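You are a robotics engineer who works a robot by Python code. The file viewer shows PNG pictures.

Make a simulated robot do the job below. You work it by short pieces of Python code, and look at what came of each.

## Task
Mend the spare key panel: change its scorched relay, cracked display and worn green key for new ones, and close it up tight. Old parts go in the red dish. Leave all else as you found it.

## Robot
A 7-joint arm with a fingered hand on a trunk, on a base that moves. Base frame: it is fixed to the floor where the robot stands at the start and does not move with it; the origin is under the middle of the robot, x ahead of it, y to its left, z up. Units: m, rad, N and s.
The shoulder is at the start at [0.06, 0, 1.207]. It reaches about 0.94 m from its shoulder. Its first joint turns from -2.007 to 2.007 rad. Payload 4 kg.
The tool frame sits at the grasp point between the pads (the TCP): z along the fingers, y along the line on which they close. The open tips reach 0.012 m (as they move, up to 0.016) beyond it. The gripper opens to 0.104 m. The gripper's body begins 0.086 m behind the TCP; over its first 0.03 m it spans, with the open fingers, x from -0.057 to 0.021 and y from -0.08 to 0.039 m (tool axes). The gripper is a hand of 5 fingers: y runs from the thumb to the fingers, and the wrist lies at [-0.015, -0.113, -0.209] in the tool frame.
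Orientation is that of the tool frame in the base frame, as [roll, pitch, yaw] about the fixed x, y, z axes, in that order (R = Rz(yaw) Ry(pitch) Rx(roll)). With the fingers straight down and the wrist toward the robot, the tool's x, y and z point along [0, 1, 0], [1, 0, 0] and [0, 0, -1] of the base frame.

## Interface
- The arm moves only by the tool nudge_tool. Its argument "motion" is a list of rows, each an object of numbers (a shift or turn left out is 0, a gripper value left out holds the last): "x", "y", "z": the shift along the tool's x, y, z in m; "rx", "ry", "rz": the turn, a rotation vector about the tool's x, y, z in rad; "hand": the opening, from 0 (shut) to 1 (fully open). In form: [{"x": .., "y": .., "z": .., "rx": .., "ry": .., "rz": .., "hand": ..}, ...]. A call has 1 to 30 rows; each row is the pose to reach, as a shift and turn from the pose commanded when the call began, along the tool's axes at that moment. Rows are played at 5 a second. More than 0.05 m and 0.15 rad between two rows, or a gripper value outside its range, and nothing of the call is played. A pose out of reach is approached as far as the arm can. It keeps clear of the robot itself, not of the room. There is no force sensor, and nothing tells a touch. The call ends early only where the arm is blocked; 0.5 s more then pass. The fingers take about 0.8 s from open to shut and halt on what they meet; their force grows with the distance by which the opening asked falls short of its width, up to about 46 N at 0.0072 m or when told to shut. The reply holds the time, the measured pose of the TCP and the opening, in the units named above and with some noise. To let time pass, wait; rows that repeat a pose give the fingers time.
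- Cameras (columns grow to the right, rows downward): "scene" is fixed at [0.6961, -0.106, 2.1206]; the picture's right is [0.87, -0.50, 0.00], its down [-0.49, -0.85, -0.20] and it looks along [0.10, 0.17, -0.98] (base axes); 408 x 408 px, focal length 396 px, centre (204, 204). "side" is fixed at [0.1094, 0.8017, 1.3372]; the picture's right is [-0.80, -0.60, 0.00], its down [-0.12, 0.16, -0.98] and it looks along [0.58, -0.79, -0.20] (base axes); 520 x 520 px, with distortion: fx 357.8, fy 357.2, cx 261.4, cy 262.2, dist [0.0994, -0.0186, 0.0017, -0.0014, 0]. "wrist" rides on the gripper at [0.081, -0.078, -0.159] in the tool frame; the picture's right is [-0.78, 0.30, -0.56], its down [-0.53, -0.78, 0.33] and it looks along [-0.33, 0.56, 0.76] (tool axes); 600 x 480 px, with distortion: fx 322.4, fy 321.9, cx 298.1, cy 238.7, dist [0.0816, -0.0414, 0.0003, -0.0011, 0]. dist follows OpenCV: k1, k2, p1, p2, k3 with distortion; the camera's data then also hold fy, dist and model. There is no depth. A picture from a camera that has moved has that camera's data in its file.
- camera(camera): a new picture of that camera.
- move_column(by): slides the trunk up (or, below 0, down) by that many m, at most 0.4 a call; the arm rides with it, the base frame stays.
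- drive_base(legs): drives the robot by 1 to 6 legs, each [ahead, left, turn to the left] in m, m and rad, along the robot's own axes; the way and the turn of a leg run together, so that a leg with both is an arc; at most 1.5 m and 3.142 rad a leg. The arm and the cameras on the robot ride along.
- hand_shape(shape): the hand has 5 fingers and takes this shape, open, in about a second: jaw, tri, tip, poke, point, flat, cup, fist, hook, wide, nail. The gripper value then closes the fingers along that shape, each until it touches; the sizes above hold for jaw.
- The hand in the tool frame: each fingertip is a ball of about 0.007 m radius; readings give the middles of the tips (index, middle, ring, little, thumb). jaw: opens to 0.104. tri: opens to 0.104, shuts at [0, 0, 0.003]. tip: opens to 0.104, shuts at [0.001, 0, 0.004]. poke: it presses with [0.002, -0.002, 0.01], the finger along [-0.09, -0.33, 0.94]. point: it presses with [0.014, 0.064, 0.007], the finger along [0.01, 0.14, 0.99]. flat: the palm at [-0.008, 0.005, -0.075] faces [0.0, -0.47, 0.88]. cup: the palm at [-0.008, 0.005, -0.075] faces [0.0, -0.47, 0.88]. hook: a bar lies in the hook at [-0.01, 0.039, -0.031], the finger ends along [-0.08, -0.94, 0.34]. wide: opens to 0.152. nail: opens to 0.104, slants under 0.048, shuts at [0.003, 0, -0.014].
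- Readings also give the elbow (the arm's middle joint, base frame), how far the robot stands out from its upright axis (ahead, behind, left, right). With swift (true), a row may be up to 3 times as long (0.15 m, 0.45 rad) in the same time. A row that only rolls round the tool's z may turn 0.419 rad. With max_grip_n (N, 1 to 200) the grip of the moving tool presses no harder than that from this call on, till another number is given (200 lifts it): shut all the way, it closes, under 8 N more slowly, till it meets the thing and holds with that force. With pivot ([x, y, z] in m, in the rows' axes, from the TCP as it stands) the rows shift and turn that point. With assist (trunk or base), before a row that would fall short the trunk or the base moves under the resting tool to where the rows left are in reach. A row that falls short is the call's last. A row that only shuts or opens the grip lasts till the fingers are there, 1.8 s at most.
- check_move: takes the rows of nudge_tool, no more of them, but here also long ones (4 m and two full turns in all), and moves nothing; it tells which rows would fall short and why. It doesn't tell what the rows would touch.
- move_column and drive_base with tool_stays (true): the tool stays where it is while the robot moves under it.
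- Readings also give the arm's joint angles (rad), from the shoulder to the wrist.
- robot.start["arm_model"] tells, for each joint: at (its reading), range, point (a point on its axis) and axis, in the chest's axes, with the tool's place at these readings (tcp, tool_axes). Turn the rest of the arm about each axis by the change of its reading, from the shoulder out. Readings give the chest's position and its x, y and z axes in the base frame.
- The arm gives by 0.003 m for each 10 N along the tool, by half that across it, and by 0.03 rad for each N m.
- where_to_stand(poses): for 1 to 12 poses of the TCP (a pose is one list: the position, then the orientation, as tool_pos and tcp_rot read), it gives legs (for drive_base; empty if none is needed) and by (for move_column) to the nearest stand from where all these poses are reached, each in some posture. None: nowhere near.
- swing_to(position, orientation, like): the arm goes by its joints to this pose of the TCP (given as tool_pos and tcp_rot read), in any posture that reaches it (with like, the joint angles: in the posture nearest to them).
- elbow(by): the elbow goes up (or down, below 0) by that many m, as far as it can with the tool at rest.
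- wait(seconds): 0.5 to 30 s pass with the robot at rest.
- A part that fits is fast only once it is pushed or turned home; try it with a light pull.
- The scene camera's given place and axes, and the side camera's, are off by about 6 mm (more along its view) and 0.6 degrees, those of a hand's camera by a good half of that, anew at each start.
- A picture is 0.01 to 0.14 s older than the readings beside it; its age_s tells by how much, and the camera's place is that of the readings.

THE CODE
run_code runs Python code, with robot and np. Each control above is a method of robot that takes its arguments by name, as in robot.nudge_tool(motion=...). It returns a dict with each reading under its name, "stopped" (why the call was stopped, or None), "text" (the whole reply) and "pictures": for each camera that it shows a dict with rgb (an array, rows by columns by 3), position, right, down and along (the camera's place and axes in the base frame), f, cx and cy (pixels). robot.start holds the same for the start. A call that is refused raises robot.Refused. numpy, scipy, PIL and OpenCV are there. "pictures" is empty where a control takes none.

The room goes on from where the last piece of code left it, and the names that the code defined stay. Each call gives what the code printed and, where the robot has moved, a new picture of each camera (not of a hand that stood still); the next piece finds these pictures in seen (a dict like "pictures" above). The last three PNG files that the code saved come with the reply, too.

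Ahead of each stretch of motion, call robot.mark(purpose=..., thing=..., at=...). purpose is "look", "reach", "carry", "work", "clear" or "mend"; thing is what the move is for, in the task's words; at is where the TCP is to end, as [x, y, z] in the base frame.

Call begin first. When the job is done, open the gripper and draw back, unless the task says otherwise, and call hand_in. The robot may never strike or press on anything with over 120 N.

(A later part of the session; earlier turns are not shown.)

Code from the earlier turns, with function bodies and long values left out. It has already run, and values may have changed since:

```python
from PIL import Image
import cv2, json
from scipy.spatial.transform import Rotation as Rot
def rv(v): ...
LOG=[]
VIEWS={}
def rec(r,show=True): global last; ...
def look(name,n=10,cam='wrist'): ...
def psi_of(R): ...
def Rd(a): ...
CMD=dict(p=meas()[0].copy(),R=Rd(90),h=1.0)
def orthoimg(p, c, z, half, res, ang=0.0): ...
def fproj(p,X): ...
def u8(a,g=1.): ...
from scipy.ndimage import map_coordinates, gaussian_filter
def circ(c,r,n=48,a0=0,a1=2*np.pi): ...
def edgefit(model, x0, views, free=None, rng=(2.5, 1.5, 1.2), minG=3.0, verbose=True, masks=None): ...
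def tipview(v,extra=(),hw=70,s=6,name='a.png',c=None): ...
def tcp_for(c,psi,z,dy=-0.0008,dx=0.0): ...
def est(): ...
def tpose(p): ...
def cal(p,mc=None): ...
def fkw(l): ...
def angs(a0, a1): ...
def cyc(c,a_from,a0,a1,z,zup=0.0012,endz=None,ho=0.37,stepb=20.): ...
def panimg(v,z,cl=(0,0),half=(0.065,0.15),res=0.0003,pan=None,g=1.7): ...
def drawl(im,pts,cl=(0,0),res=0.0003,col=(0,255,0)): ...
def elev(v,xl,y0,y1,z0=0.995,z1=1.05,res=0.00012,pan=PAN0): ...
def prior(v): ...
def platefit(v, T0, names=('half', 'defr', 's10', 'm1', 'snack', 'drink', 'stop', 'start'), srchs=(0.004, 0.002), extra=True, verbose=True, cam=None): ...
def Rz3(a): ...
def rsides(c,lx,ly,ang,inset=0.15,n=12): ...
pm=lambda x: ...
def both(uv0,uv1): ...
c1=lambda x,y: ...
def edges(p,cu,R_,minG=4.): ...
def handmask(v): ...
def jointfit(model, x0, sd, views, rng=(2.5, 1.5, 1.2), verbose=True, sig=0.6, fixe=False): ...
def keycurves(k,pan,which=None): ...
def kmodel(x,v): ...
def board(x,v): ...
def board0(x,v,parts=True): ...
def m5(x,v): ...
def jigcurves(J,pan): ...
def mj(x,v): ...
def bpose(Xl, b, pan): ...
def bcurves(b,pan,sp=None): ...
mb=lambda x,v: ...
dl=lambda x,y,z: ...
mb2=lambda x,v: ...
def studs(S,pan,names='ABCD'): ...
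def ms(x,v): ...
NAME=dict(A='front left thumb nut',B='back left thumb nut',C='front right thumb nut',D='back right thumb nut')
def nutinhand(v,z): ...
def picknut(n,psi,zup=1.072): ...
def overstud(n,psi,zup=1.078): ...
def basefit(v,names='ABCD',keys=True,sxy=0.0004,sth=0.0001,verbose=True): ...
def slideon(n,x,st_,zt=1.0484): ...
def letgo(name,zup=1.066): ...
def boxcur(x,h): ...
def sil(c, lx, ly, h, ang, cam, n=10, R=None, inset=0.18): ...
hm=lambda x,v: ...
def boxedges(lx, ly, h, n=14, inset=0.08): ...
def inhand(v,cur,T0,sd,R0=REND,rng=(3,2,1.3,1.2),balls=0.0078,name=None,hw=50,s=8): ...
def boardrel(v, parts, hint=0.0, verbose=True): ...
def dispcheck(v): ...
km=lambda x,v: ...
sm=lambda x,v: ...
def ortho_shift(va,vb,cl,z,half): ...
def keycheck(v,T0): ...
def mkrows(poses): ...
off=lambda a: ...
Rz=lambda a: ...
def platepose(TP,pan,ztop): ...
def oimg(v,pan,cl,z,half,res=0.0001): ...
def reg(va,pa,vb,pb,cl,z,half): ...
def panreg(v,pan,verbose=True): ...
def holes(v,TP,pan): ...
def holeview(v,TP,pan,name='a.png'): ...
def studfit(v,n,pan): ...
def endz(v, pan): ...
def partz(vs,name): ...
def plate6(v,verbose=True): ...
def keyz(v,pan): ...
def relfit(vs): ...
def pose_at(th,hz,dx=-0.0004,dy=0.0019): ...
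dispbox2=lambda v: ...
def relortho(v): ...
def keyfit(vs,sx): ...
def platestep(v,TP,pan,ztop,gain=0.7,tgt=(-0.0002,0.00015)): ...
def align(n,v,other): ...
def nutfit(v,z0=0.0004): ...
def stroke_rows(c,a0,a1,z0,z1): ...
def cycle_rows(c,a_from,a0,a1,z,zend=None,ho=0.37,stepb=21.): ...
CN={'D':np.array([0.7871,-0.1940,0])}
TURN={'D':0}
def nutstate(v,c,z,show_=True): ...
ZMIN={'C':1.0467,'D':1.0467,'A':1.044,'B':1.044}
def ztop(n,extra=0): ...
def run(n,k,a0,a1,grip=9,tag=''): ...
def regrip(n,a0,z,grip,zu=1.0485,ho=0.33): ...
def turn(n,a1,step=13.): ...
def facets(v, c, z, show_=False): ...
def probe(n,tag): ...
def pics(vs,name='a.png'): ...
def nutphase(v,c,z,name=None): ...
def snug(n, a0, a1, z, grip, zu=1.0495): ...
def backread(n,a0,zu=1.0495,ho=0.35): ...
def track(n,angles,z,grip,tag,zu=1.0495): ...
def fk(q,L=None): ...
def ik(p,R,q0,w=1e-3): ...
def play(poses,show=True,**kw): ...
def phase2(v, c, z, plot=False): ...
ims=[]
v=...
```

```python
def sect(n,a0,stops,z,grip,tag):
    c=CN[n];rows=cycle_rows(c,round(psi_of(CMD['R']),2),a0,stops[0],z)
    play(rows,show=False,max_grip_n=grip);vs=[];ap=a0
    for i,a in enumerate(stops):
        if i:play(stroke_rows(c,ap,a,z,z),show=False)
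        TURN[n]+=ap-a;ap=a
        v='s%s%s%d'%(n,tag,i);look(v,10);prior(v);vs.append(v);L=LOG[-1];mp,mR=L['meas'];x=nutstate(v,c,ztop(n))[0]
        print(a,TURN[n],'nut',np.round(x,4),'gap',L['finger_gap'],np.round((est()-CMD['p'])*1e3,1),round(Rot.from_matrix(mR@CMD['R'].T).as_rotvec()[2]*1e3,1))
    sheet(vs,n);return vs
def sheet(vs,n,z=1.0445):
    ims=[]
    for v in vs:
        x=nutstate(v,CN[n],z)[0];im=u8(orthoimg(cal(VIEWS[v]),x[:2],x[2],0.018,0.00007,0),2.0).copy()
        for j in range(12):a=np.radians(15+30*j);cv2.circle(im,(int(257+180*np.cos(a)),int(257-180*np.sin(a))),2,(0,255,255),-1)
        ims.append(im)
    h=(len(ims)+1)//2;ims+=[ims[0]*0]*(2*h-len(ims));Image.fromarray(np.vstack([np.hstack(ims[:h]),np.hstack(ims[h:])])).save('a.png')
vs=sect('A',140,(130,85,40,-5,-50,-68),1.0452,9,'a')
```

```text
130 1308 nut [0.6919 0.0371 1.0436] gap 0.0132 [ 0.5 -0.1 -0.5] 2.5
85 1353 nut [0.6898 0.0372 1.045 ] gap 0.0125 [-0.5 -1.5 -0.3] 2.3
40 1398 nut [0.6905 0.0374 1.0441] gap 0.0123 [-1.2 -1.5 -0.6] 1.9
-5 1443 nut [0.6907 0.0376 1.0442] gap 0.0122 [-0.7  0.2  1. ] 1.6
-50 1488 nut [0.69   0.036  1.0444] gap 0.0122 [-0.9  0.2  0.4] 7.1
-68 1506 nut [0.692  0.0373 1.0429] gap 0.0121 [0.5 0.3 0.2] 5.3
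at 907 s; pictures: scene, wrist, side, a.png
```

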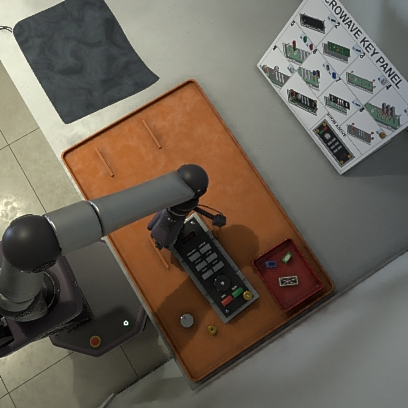

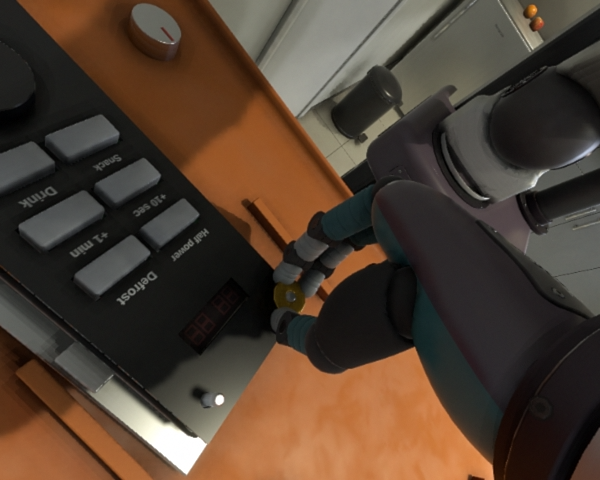

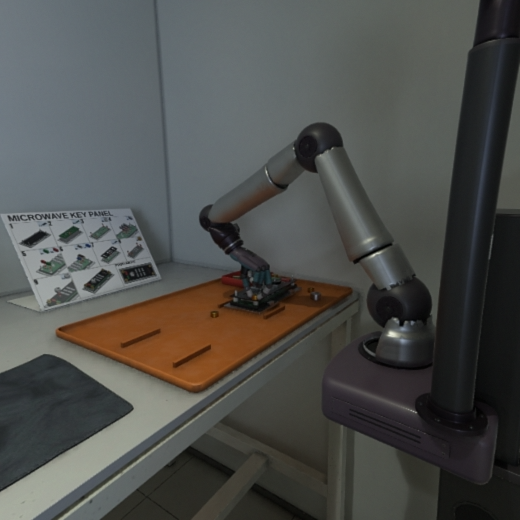

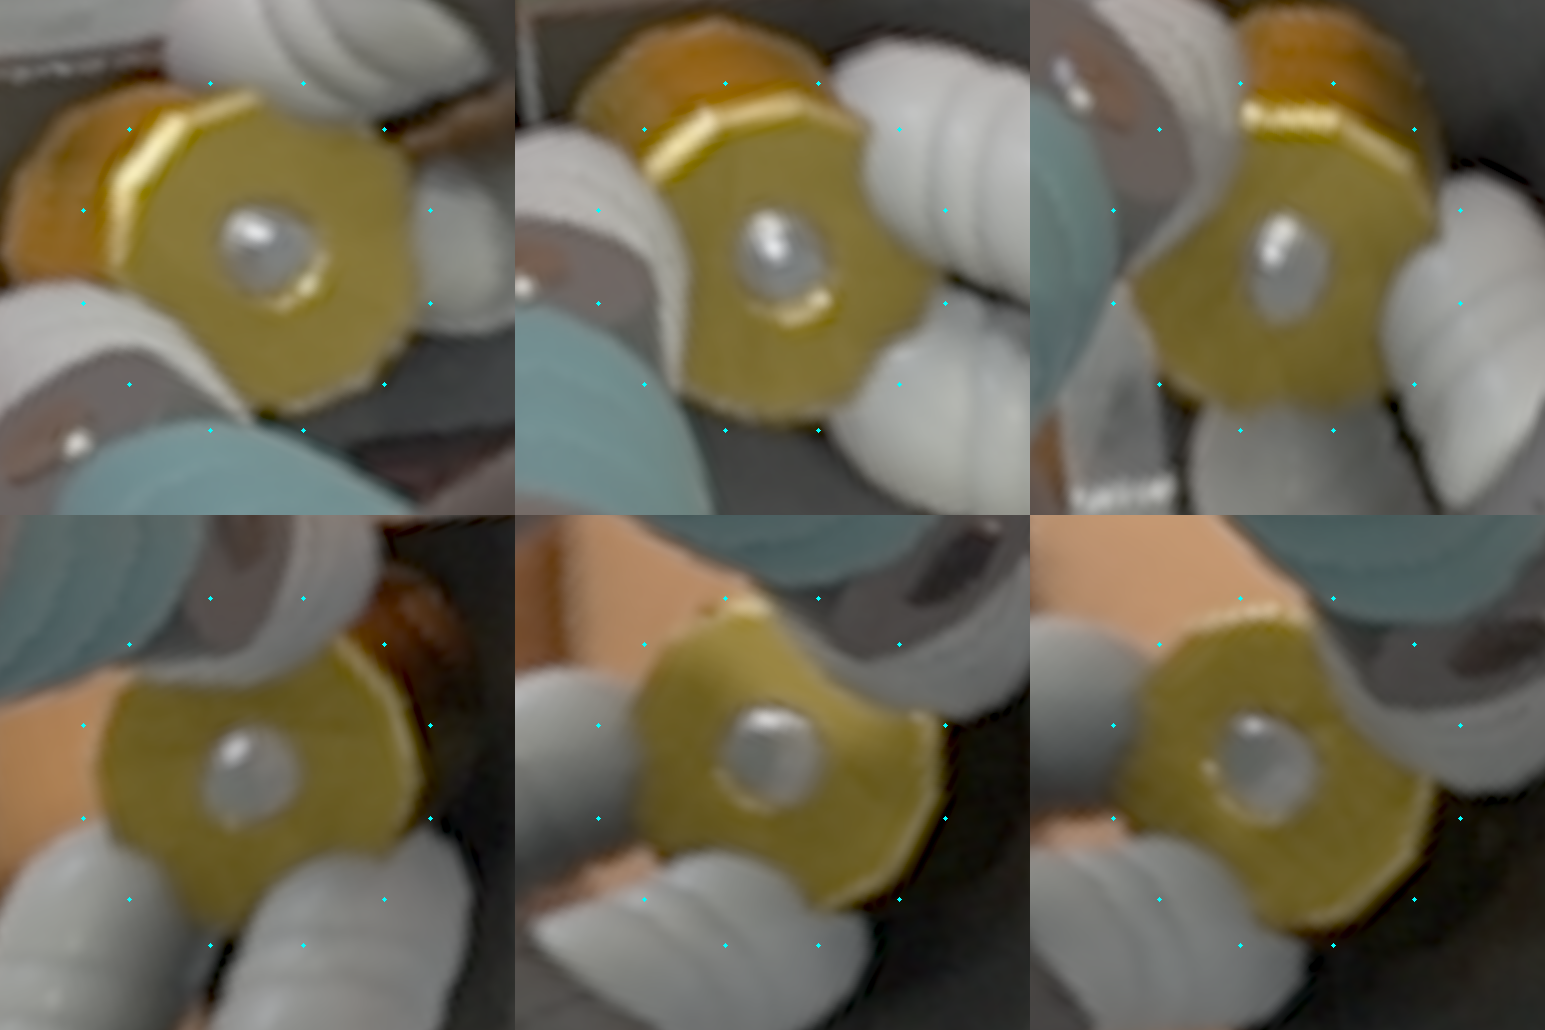

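```python
CN['A']=np.array([0.6909,0.0376,0.])
vs=sect('A',140,(132,117,102,87),1.0446,9,'b')
```

```text
132 1514 nut [0.6911 0.0366 1.0436] gap 0.0142 [ 0.4 -1.7 -0.6] -0.4
117 1529 nut [0.6908 0.036  1.0434] gap 0.0119 [-0.1 -2.5  0.4] 2.4
102 1544 nut [0.6908 0.0363 1.043 ] gap 0.0115 [-0.5 -2.3  0.7] 0.1
87 1559 nut [0.6901 0.0363 1.043 ] gap 0.0113 [-0.6 -1.8  0.4] 1.8
at 915 s; pictures: scene, wrist, side, a.png
```

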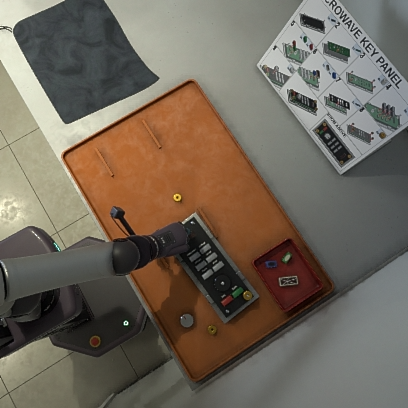

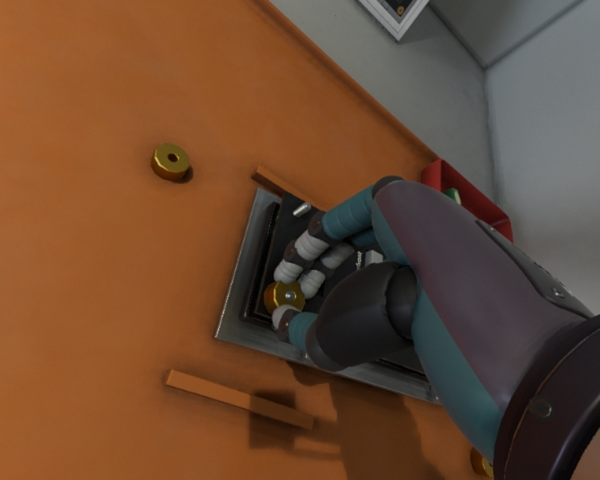

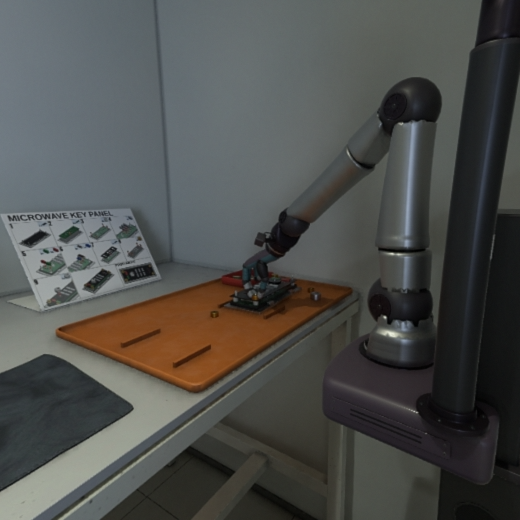

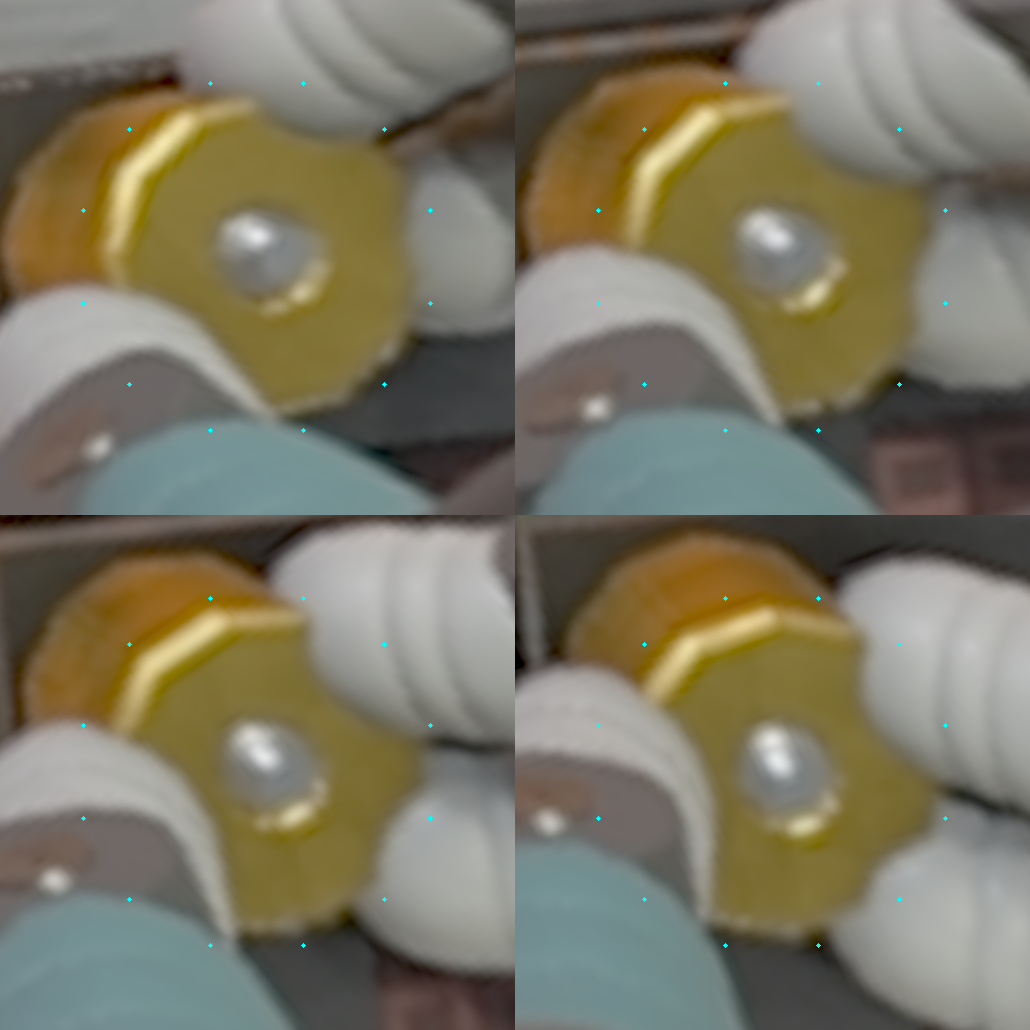

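```python
def more(n,stops,tag,grip=None):
    c=CN[n];z=CMD['p'][2];ap=round(psi_of(CMD['R']),2);vs=[]
    for i,a in enumerate(stops):
        play(stroke_rows(c,ap,a,z,z),show=False,**({'max_grip_n':grip} if grip else {}));TURN[n]+=ap-a;ap=a
        v='s%s%s%d'%(n,tag,i);look(v,10);prior(v);vs.append(v);L=LOG[-1];mp,mR=L['meas'];x=nutstate(v,c,ztop(n))[0]
        print(a,TURN[n],'nut',np.round(x,4),'gap',L['finger_gap'],np.round((est()-CMD['p'])*1e3,1),round(Rot.from_matrix(mR@CMD['R'].T).as_rotvec()[2]*1e3,1),np.array(last['fingertips'])[[0,1,4]].ravel()*1e3)
    return vs
print(np.array(last['fingertips'])[[0,1,4]]*1e3)
vs=more('A',(72,57,42),'c');sheet(['sAb3']+vs,'A')
```

```text
[[  8.   11.5   3.8]
 [ -8.8  12.6   3.7]
 [ -0.9 -13.6   1.7]]
72 1574.0 nut [0.6904 0.0362 1.043 ] gap 0.0117 [-1.7 -3.5  0.4] -0.6 [  8.   11.5   3.8 -10.    9.8   4.3  -0.8 -12.6   2.1]
57 1589.0 nut [0.6907 0.0363 1.0428] gap 0.0129 [-1.7 -1.7  0.5] 3.7 [  8.1  11.2   3.2  -9.9  10.3   3.9  -0.6 -13.5   2.3]
42 1604.0 nut [0.6913 0.0363 1.0433] gap 0.0119 [-0.4 -0.9  1.6] 5.6 [  8.5  10.7   3.6  -9.   12.1   4.6   1.  -15.3   2.8]
at 919 s; pictures: scene, wrist, side, a.png
```

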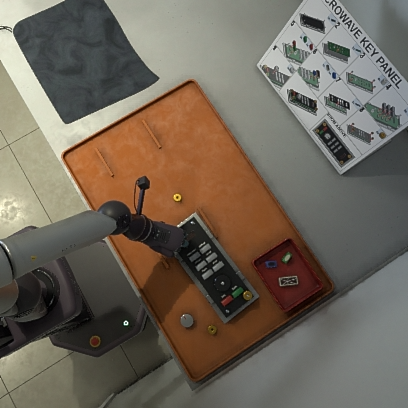

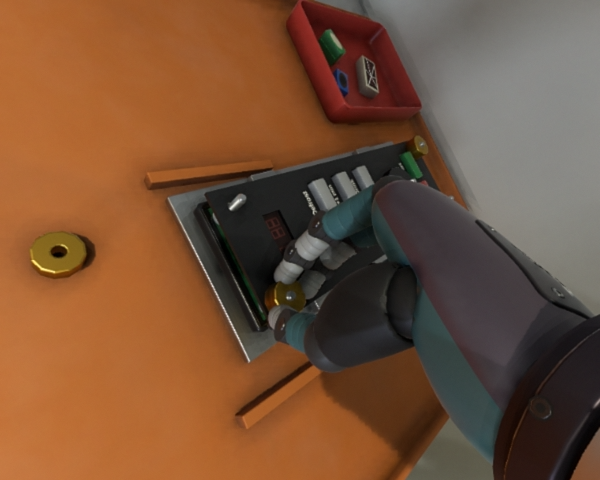

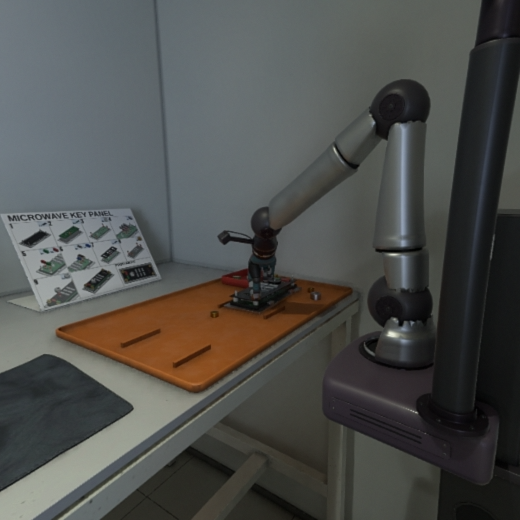

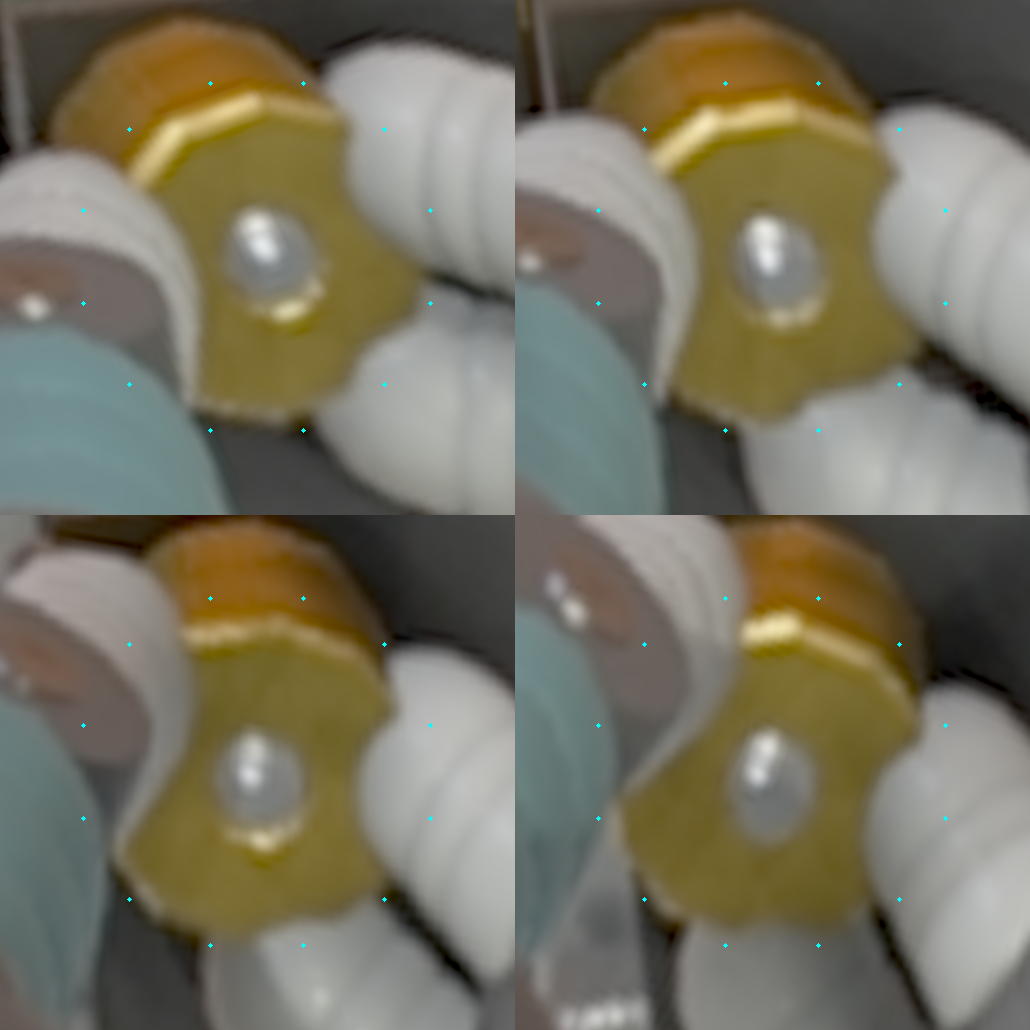

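```python
def snug2(n,angles,z,grip,tag):
    c=CN[n];a0=round(psi_of(CMD['R']),2);pc=tcp_for(c,a0,z,dy=-0.001)
    play([(CMD['p'].copy(),Rd(a0),0.3),(pc,Rd(a0),0.3),(pc,Rd(a0),0.0)],show=False,max_grip_n=grip)
    v='g%s%s'%(n,tag);look(v,10);prior(v);print('gap',last['finger_gap'],np.round((est()-CMD['p'])*1e3,1))
    vs=[v]+more(n,angles,tag);sheet(vs,n);return vs
CN['A']=np.array([0.6910,0.0374,0.])
vs=snug2('A',(32,22,12),1.044,15,'d')
```

```text
gap 0.0149 [ 0.3 -1.6 -0.1]
32 1614.0 nut [0.6906 0.0372 1.0436] gap 0.0129 [-0.5 -1.2  0.3] 2.4 [  8.9   9.6   3.9  -8.8  11.4   3.8  -2.3 -16.6   2.2]
22 1624.0 nut [0.6911 0.0374 1.0442] gap 0.0125 [ 0.4 -1.3  0.2] 5.1 [  9.4   8.6   3.   -8.2  12.3   4.   -3.7 -17.4   3.1]
12 1634.0 nut [0.6907 0.0355 1.0432] gap 0.0126 [ 1.2 -1.1  1.5] 9.3 [  9.4   7.6   2.7 -10.8  12.2   4.2  -1.7 -16.9   3.6]
at 924 s; pictures: scene, wrist, side, a.png
```

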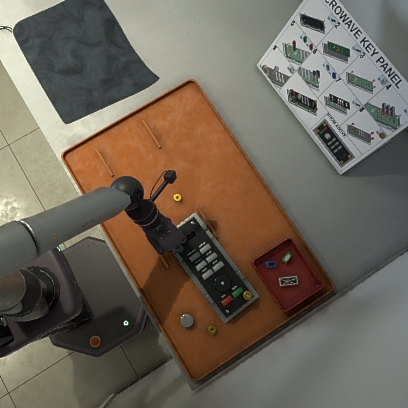

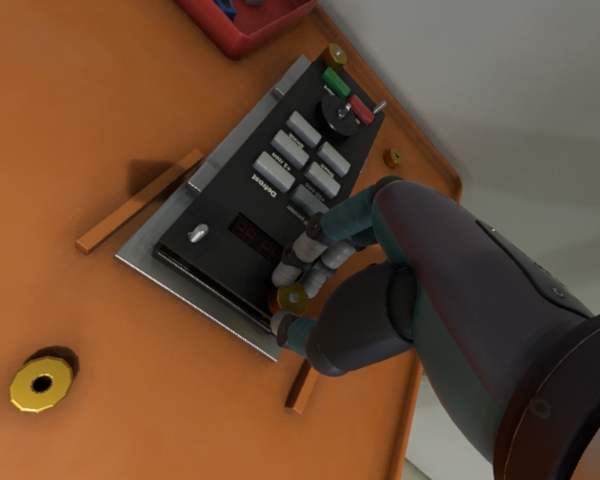

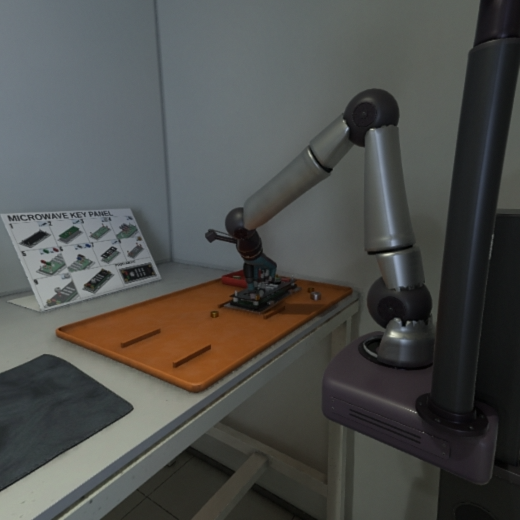

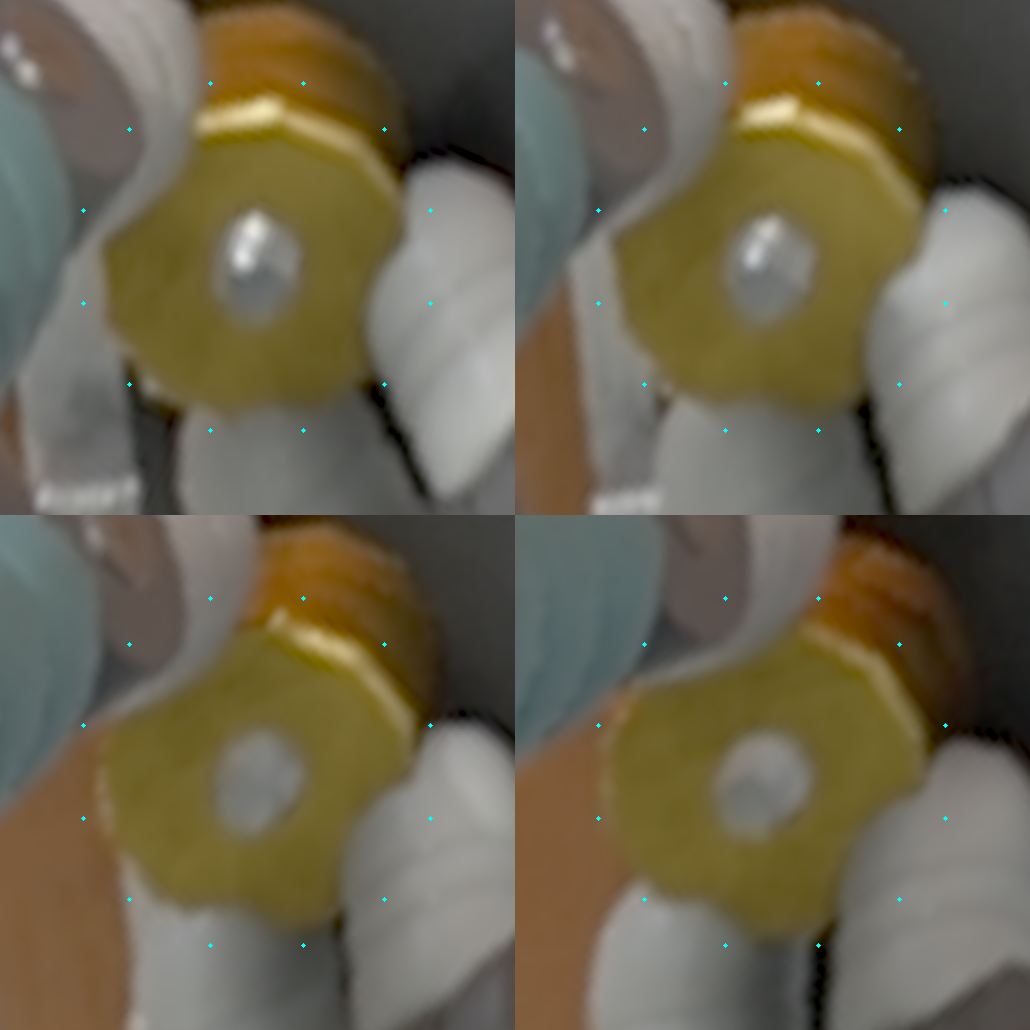

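```python
letgo(NAME['A'],1.064)
picknut('B',140)
v=overstud('B',140)
x,st_,pan=align('B',v,'A')
```

```text
t 929.8 cmd [0.7562 0.136  1.032 ] 140.0 | err mm [-0.5 -1.1  0.7] mrad [-1.8 -0.5  4.2] | read-meas [-0.1  0.7 -0. ] gap 0.0384 q [0.562, 0.386, 0.499, 1.843, 0.581, 0.67, -1.412] stop None
nut seen [0.7574 0.133 ] was [0.7562 0.136 ] hand err [-0.0003 -0.0015  0.001 ]
t 932.1 cmd [0.7581 0.1345 1.0087] 140.0 | err mm [-1.  -2.4  0.3] mrad [-2.  -0.3  1.8] | read-meas [-1.1  1.3 -0.4] gap 0.0152 q [0.567, 0.44, 0.506, 1.859, 0.59, 0.613, -1.456] stop None
gap 0.0152
t 935.2 cmd [0.7569 0.045  1.064 ] 140.0 | err mm [-0.7  0.1 -0.8] mrad [-0.3 -0.   2.1] | read-meas [1.5 0.2 0.4] gap 0.0132 q [0.714, 0.387, 0.443, 1.721, 0.564, 0.89, -1.517] stop None
gap 0.0132
pan [ 0.7379 -0.0792  6.7141] other stud residual [array([-0.0002,  0.0001])] stud [0.7564 0.0445] nut [0.7547 0.0442 1.0634] in hand [ 0.0017 -0.0017  0.0004]
at 935 s; pictures: scene, wrist, side, a.png
```

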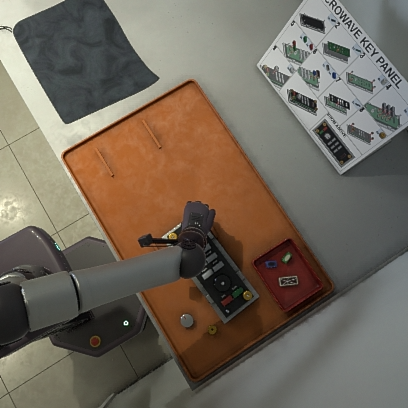

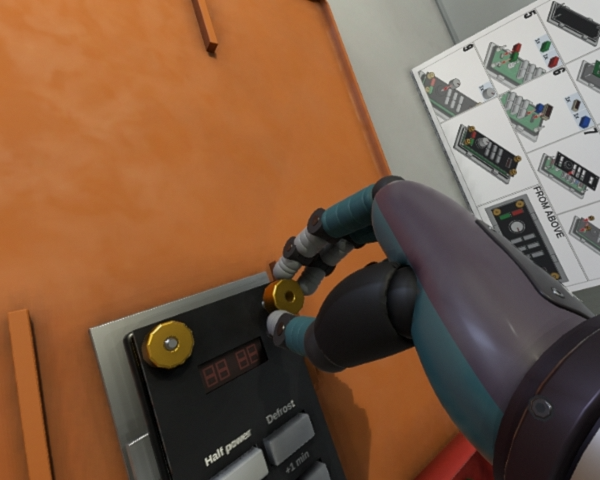

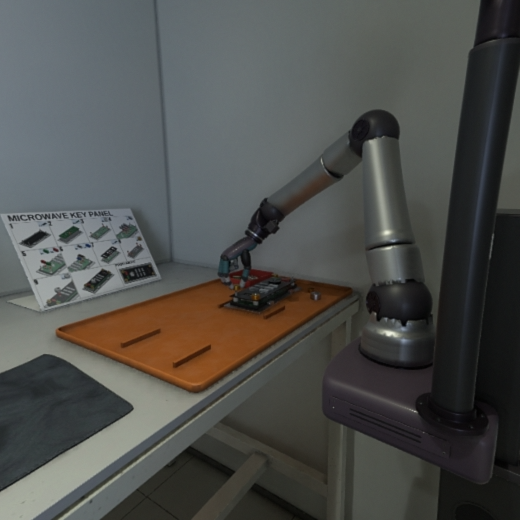

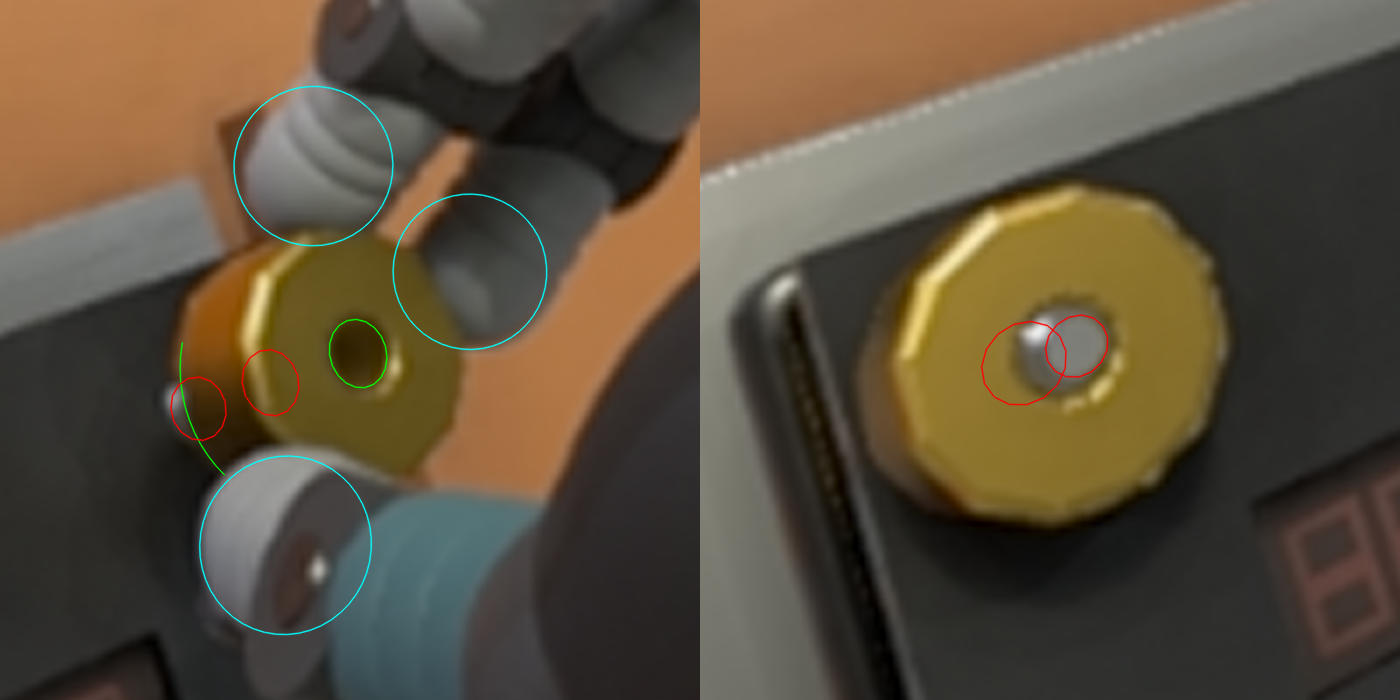

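```python
for k in ('n1A','n1B','n1D'):
    if k in VIEWS:print(k,np.array(VIEWS[k]['st']['fingertips'])[[0,1,4]].ravel()*1e3,VIEWS[k]['st']['finger_gap'],nutfit(k)[1]*1e3)
def nut6(v,x0,free,rng=(2.5,1.5,1.2)):
    tp,R=tpose(VIEWS[v]);MK=handmask(v)
    def arcT(r,z,a,b,n):t=np.radians(np.linspace(a,b,n));return np.c_[r*np.cos(t),r*np.sin(t),np.full(n,z)]
    def m(x):
        Q=rv(np.r_[x[3:5]*50,0]);cs=[arcT(0.0029,0,0,360,20),arcT(0.01115,0.0106,-60,20,16),arcT(0.01115,0.0003,155,215,12),arcT(0.01115,0.0003,-60,20,16)]
        return [tp+(x[:3]+c_@Q.T)@R.T for c_ in cs[:3]]
    x=edgefit(m,x0,[v],free=free,rng=rng,verbose=True);return x,m
ims=[]
for k in ('n1A','n1B'):
    T=nutfit(k)[1];x6,m=nut6(k,np.r_[T,0,0],[0,1,2]);print(k,x6*1e3);ims.append(tipview(k,m(x6),hw=36,s=11,name=None))
Image.fromarray(np.hstack(ims)).save('a.png')
```

```text
n1A [  9.   14.1   4.1  -7.5  14.2   4.7  -0.1 -15.4   3.5] 0.0159 [0.1874 0.3035 0.3973]
n1B [ 10.5  13.1   3.6  -8.   12.9   4.2   0.5 -18.    3.7] 0.0132 [ 1.7364 -1.694   0.4004]
n1D [  7.3  14.3   3.7  -9.3  13.2   3.1  -0.3 -18.3   2.4] 0.015 [ 0.3314 -1.1573  0.4012]
fit [ 0.0035 -0.0028 -0.006   0.      0.    ] n 48 med 0.19
n1A [ 3.504  -2.8381 -6.0472  0.      0.    ]
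fit [ 0.0033 -0.0029 -0.0024  0.      0.    ] n 47 med 0.29
n1B [ 3.3339 -2.86   -2.3983  0.      0.    ]
at 935 s; pictures: a.png
```

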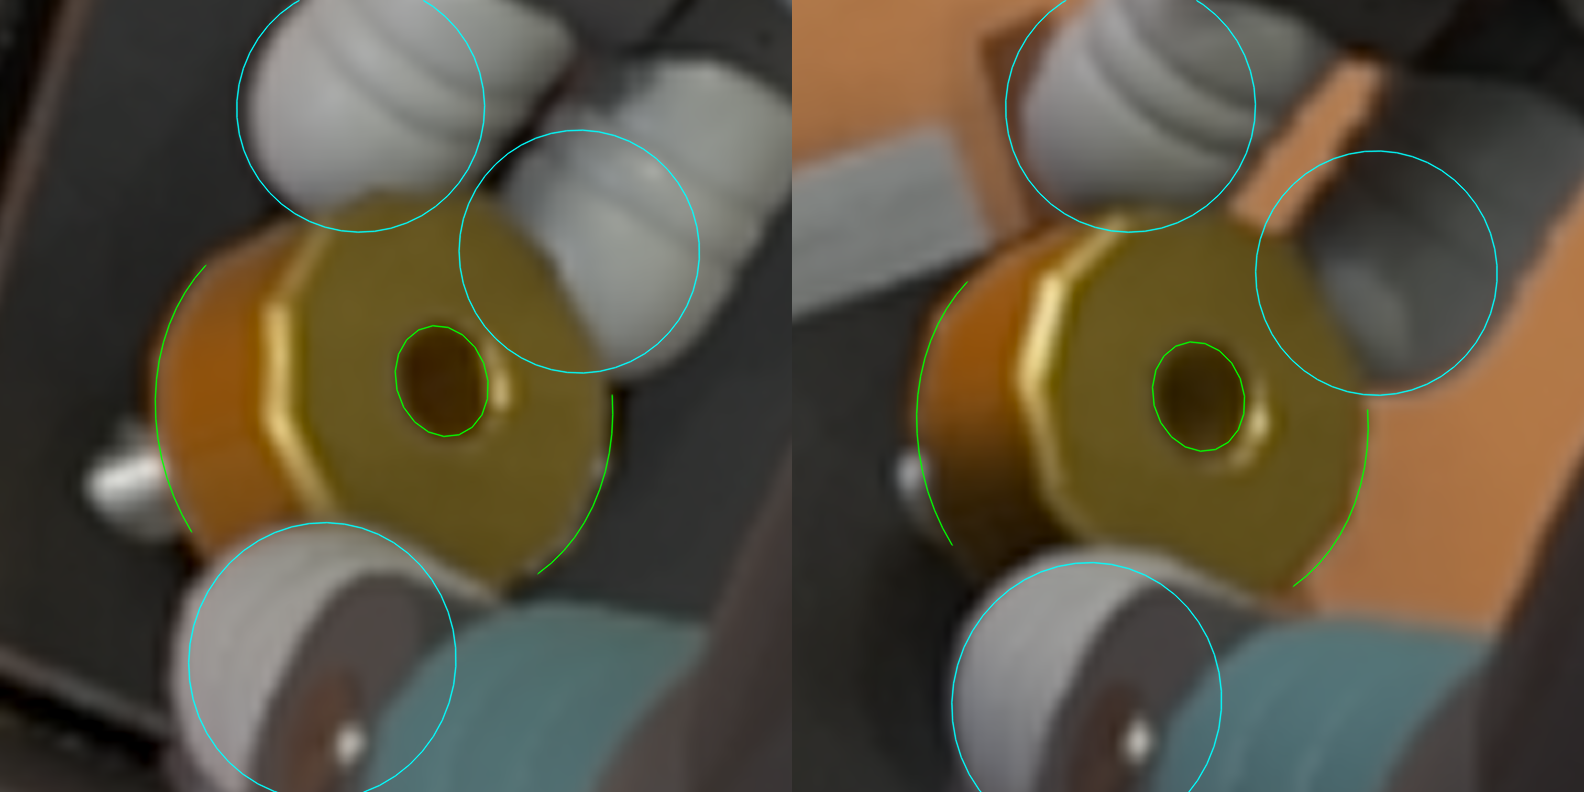

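```python
xb=x+[0.0007,0.0,-0.001];st2=st_+[-0.0002,0.0001,0]
v,dz=slideon('B',xb,st2,zt=1.0488)
xx,T,m=nutfit(v);print(xx,T)
tipview(v,m(xx)+[(circ([*st2[:2],1.0472],0.0021,16),(255,0,0))],hw=50,s=8,name='a.png');
```

```text
t 936.6 cmd [0.7578 0.0454 1.0488] 140.0 | err mm [-0.8 -1.5  1.5] mrad [-2.   1.1  2.3] | read-meas [-0.3  1.9 -1.5] gap 0.0131 q [0.714, 0.414, 0.445, 1.735, 0.567, 0.857, -1.538] stop None
dz 0.0010132195135468258 gap 0.0131
[0.7545 0.0441 1.0494] [ 0.002  -0.0016  0.0004]
at 937 s; pictures: scene, wrist, side, a.png
```

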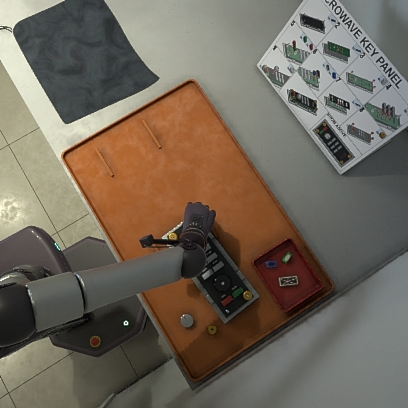

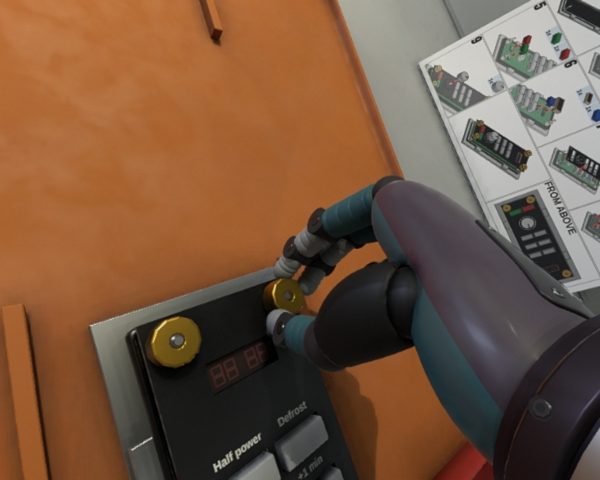

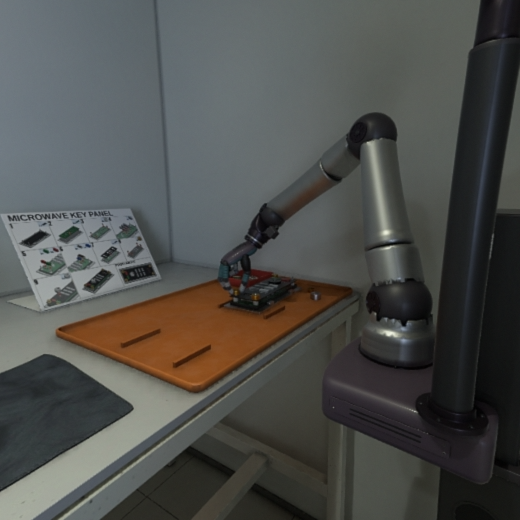

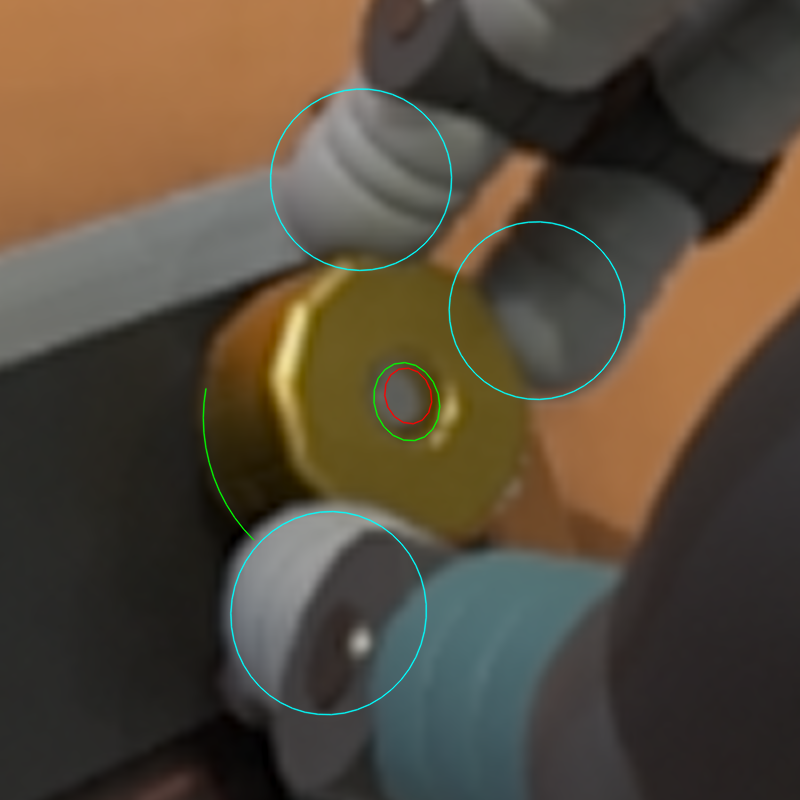

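```python
CN['B']=np.array([0.7566,0.0450,0.]);TURN['B']=0;c=CN['B']
robot.mark(purpose='work',thing=NAME['B'],at=[c[0],c[1],1.0445])
rows=stroke_rows(c,140,-68,1.0486,1.0478)
t_=robot.check_move(motion=mkrows(rows))['text'];print(t_);assert 'every row is in reach' in t_
play(rows,max_grip_n=9);TURN['B']=208
v='nB_208';look(v,8);prior(v);x,m=nutstate(v,c,1.048);print('nut',x,'dz',(est()-CMD['p'])*1e3)
v=run('B',1,140,-68)
Image.fromarray(np.hstack([tipview(k,(),hw=30,s=8,name=None) for k in('n2B','nB_208',v)])).save('a.png')
```

```text
every row is in reach
fingertips at the last pose, as now bent (base frame): [[0.746, 0.03, 1.044], [0.741, 0.047, 1.044], [0.751, 0.07, 1.112], [0.747, 0.081, 1.118], [0.772, 0.05, 1.044]]
t 940.9 cmd [0.7557 0.0446 1.0478] -68.0 | err mm [0.3 1.3 1.8] mrad [-10.   -0.5   4.9] | read-meas [ 0.3  0.2 -0.8] gap 0.0139 q [-0.428, 0.843, -0.775, 1.204, 0.154, 1.803, 2.447] stop None
nut [0.7572 0.0447 1.0477] dz [0.6903 0.6035 1.6826]
nB_416 t 950.1 nut [0.7568 0.0441 1.0464] expected z 1.0475 gap 0.0147 err [ 0.1 -0.   0.6] yaw 4.4 q6 1.803
at 950 s; pictures: scene, wrist, side, a.png
```

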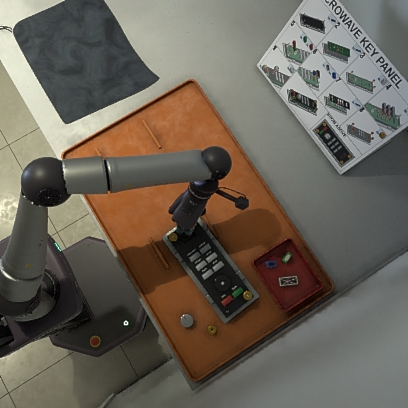

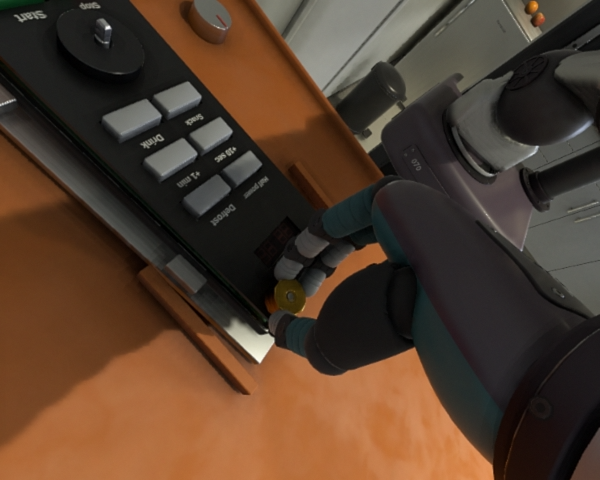

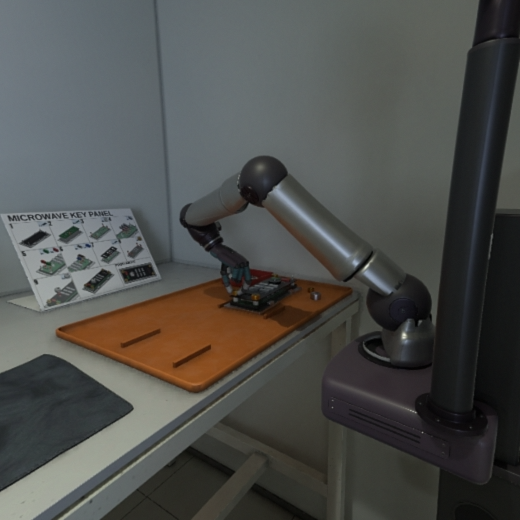

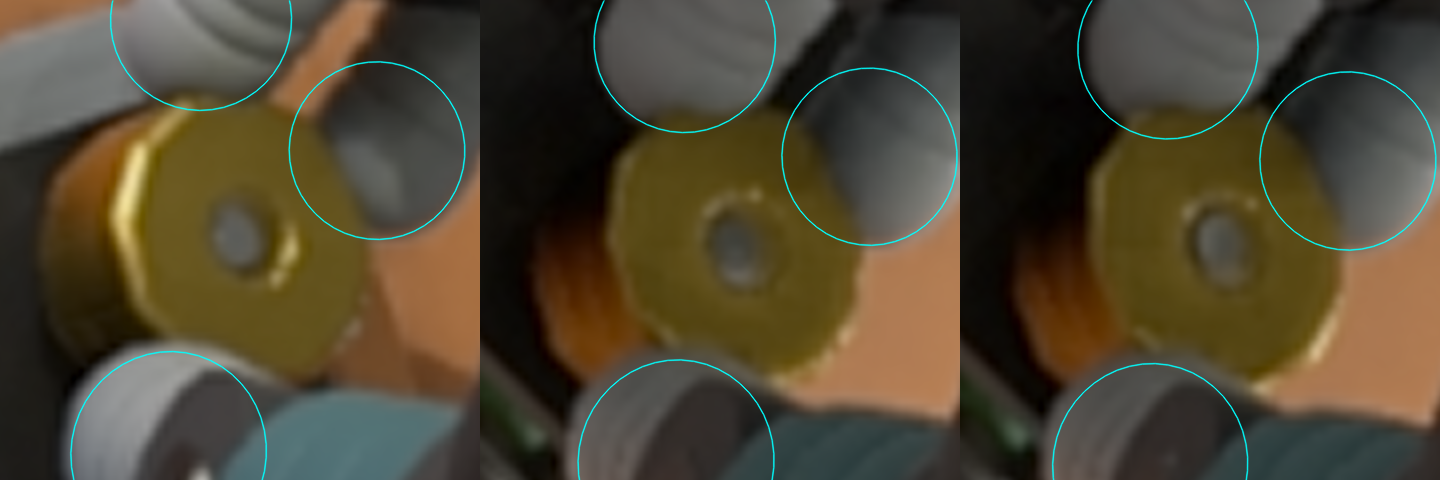

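```python
def ztop(n,extra=0): return max(1.0479-0.001*(TURN[n]+extra)/360,1.0438)
ZMIN['B']=1.0442
v=run('B',4,140,-68)
print(basefit(v,names='C',keys=True,sxy=0.002,sth=0.0003),last['joint angles'])
Image.fromarray(np.hstack([tipview(k,(),hw=30,s=8,name=None) for k in('nB_624','nB_832','nB_1040','nB_1248') if k in VIEWS])).save('a.png')
```

```text
nB_624 t 958.8 nut [0.7568 0.0441 1.0462] expected z 1.0462 gap 0.0168 err [0.1 0.9 0. ] yaw 2.8 q6 1.805
nB_832 t 967.6 nut [0.7574 0.0452 1.0454] expected z 1.0456 gap 0.0168 err [ 1.2  1.  -0.2] yaw 4.6 q6 1.808
nB_1040 t 976.8 nut [0.758  0.0446 1.0451] expected z 1.045 gap 0.0172 err [ 0.7 -0.1 -0. ] yaw 3.8 q6 1.812
nB_1248 t 985.7 nut [0.7565 0.0444 1.0445] expected z 1.0444 gap 0.0149 err [0.4 0.8 0.8] yaw 6.6 q6 1.806
joint [736.67 -80.12   6.28] n [148] med 0.18
[ 0.7367 -0.0801  6.2832] [-0.476, 0.89, -0.888, 1.208, 0.227, 1.806, 2.386]
at 986 s; pictures: scene, wrist, side, a.png
```

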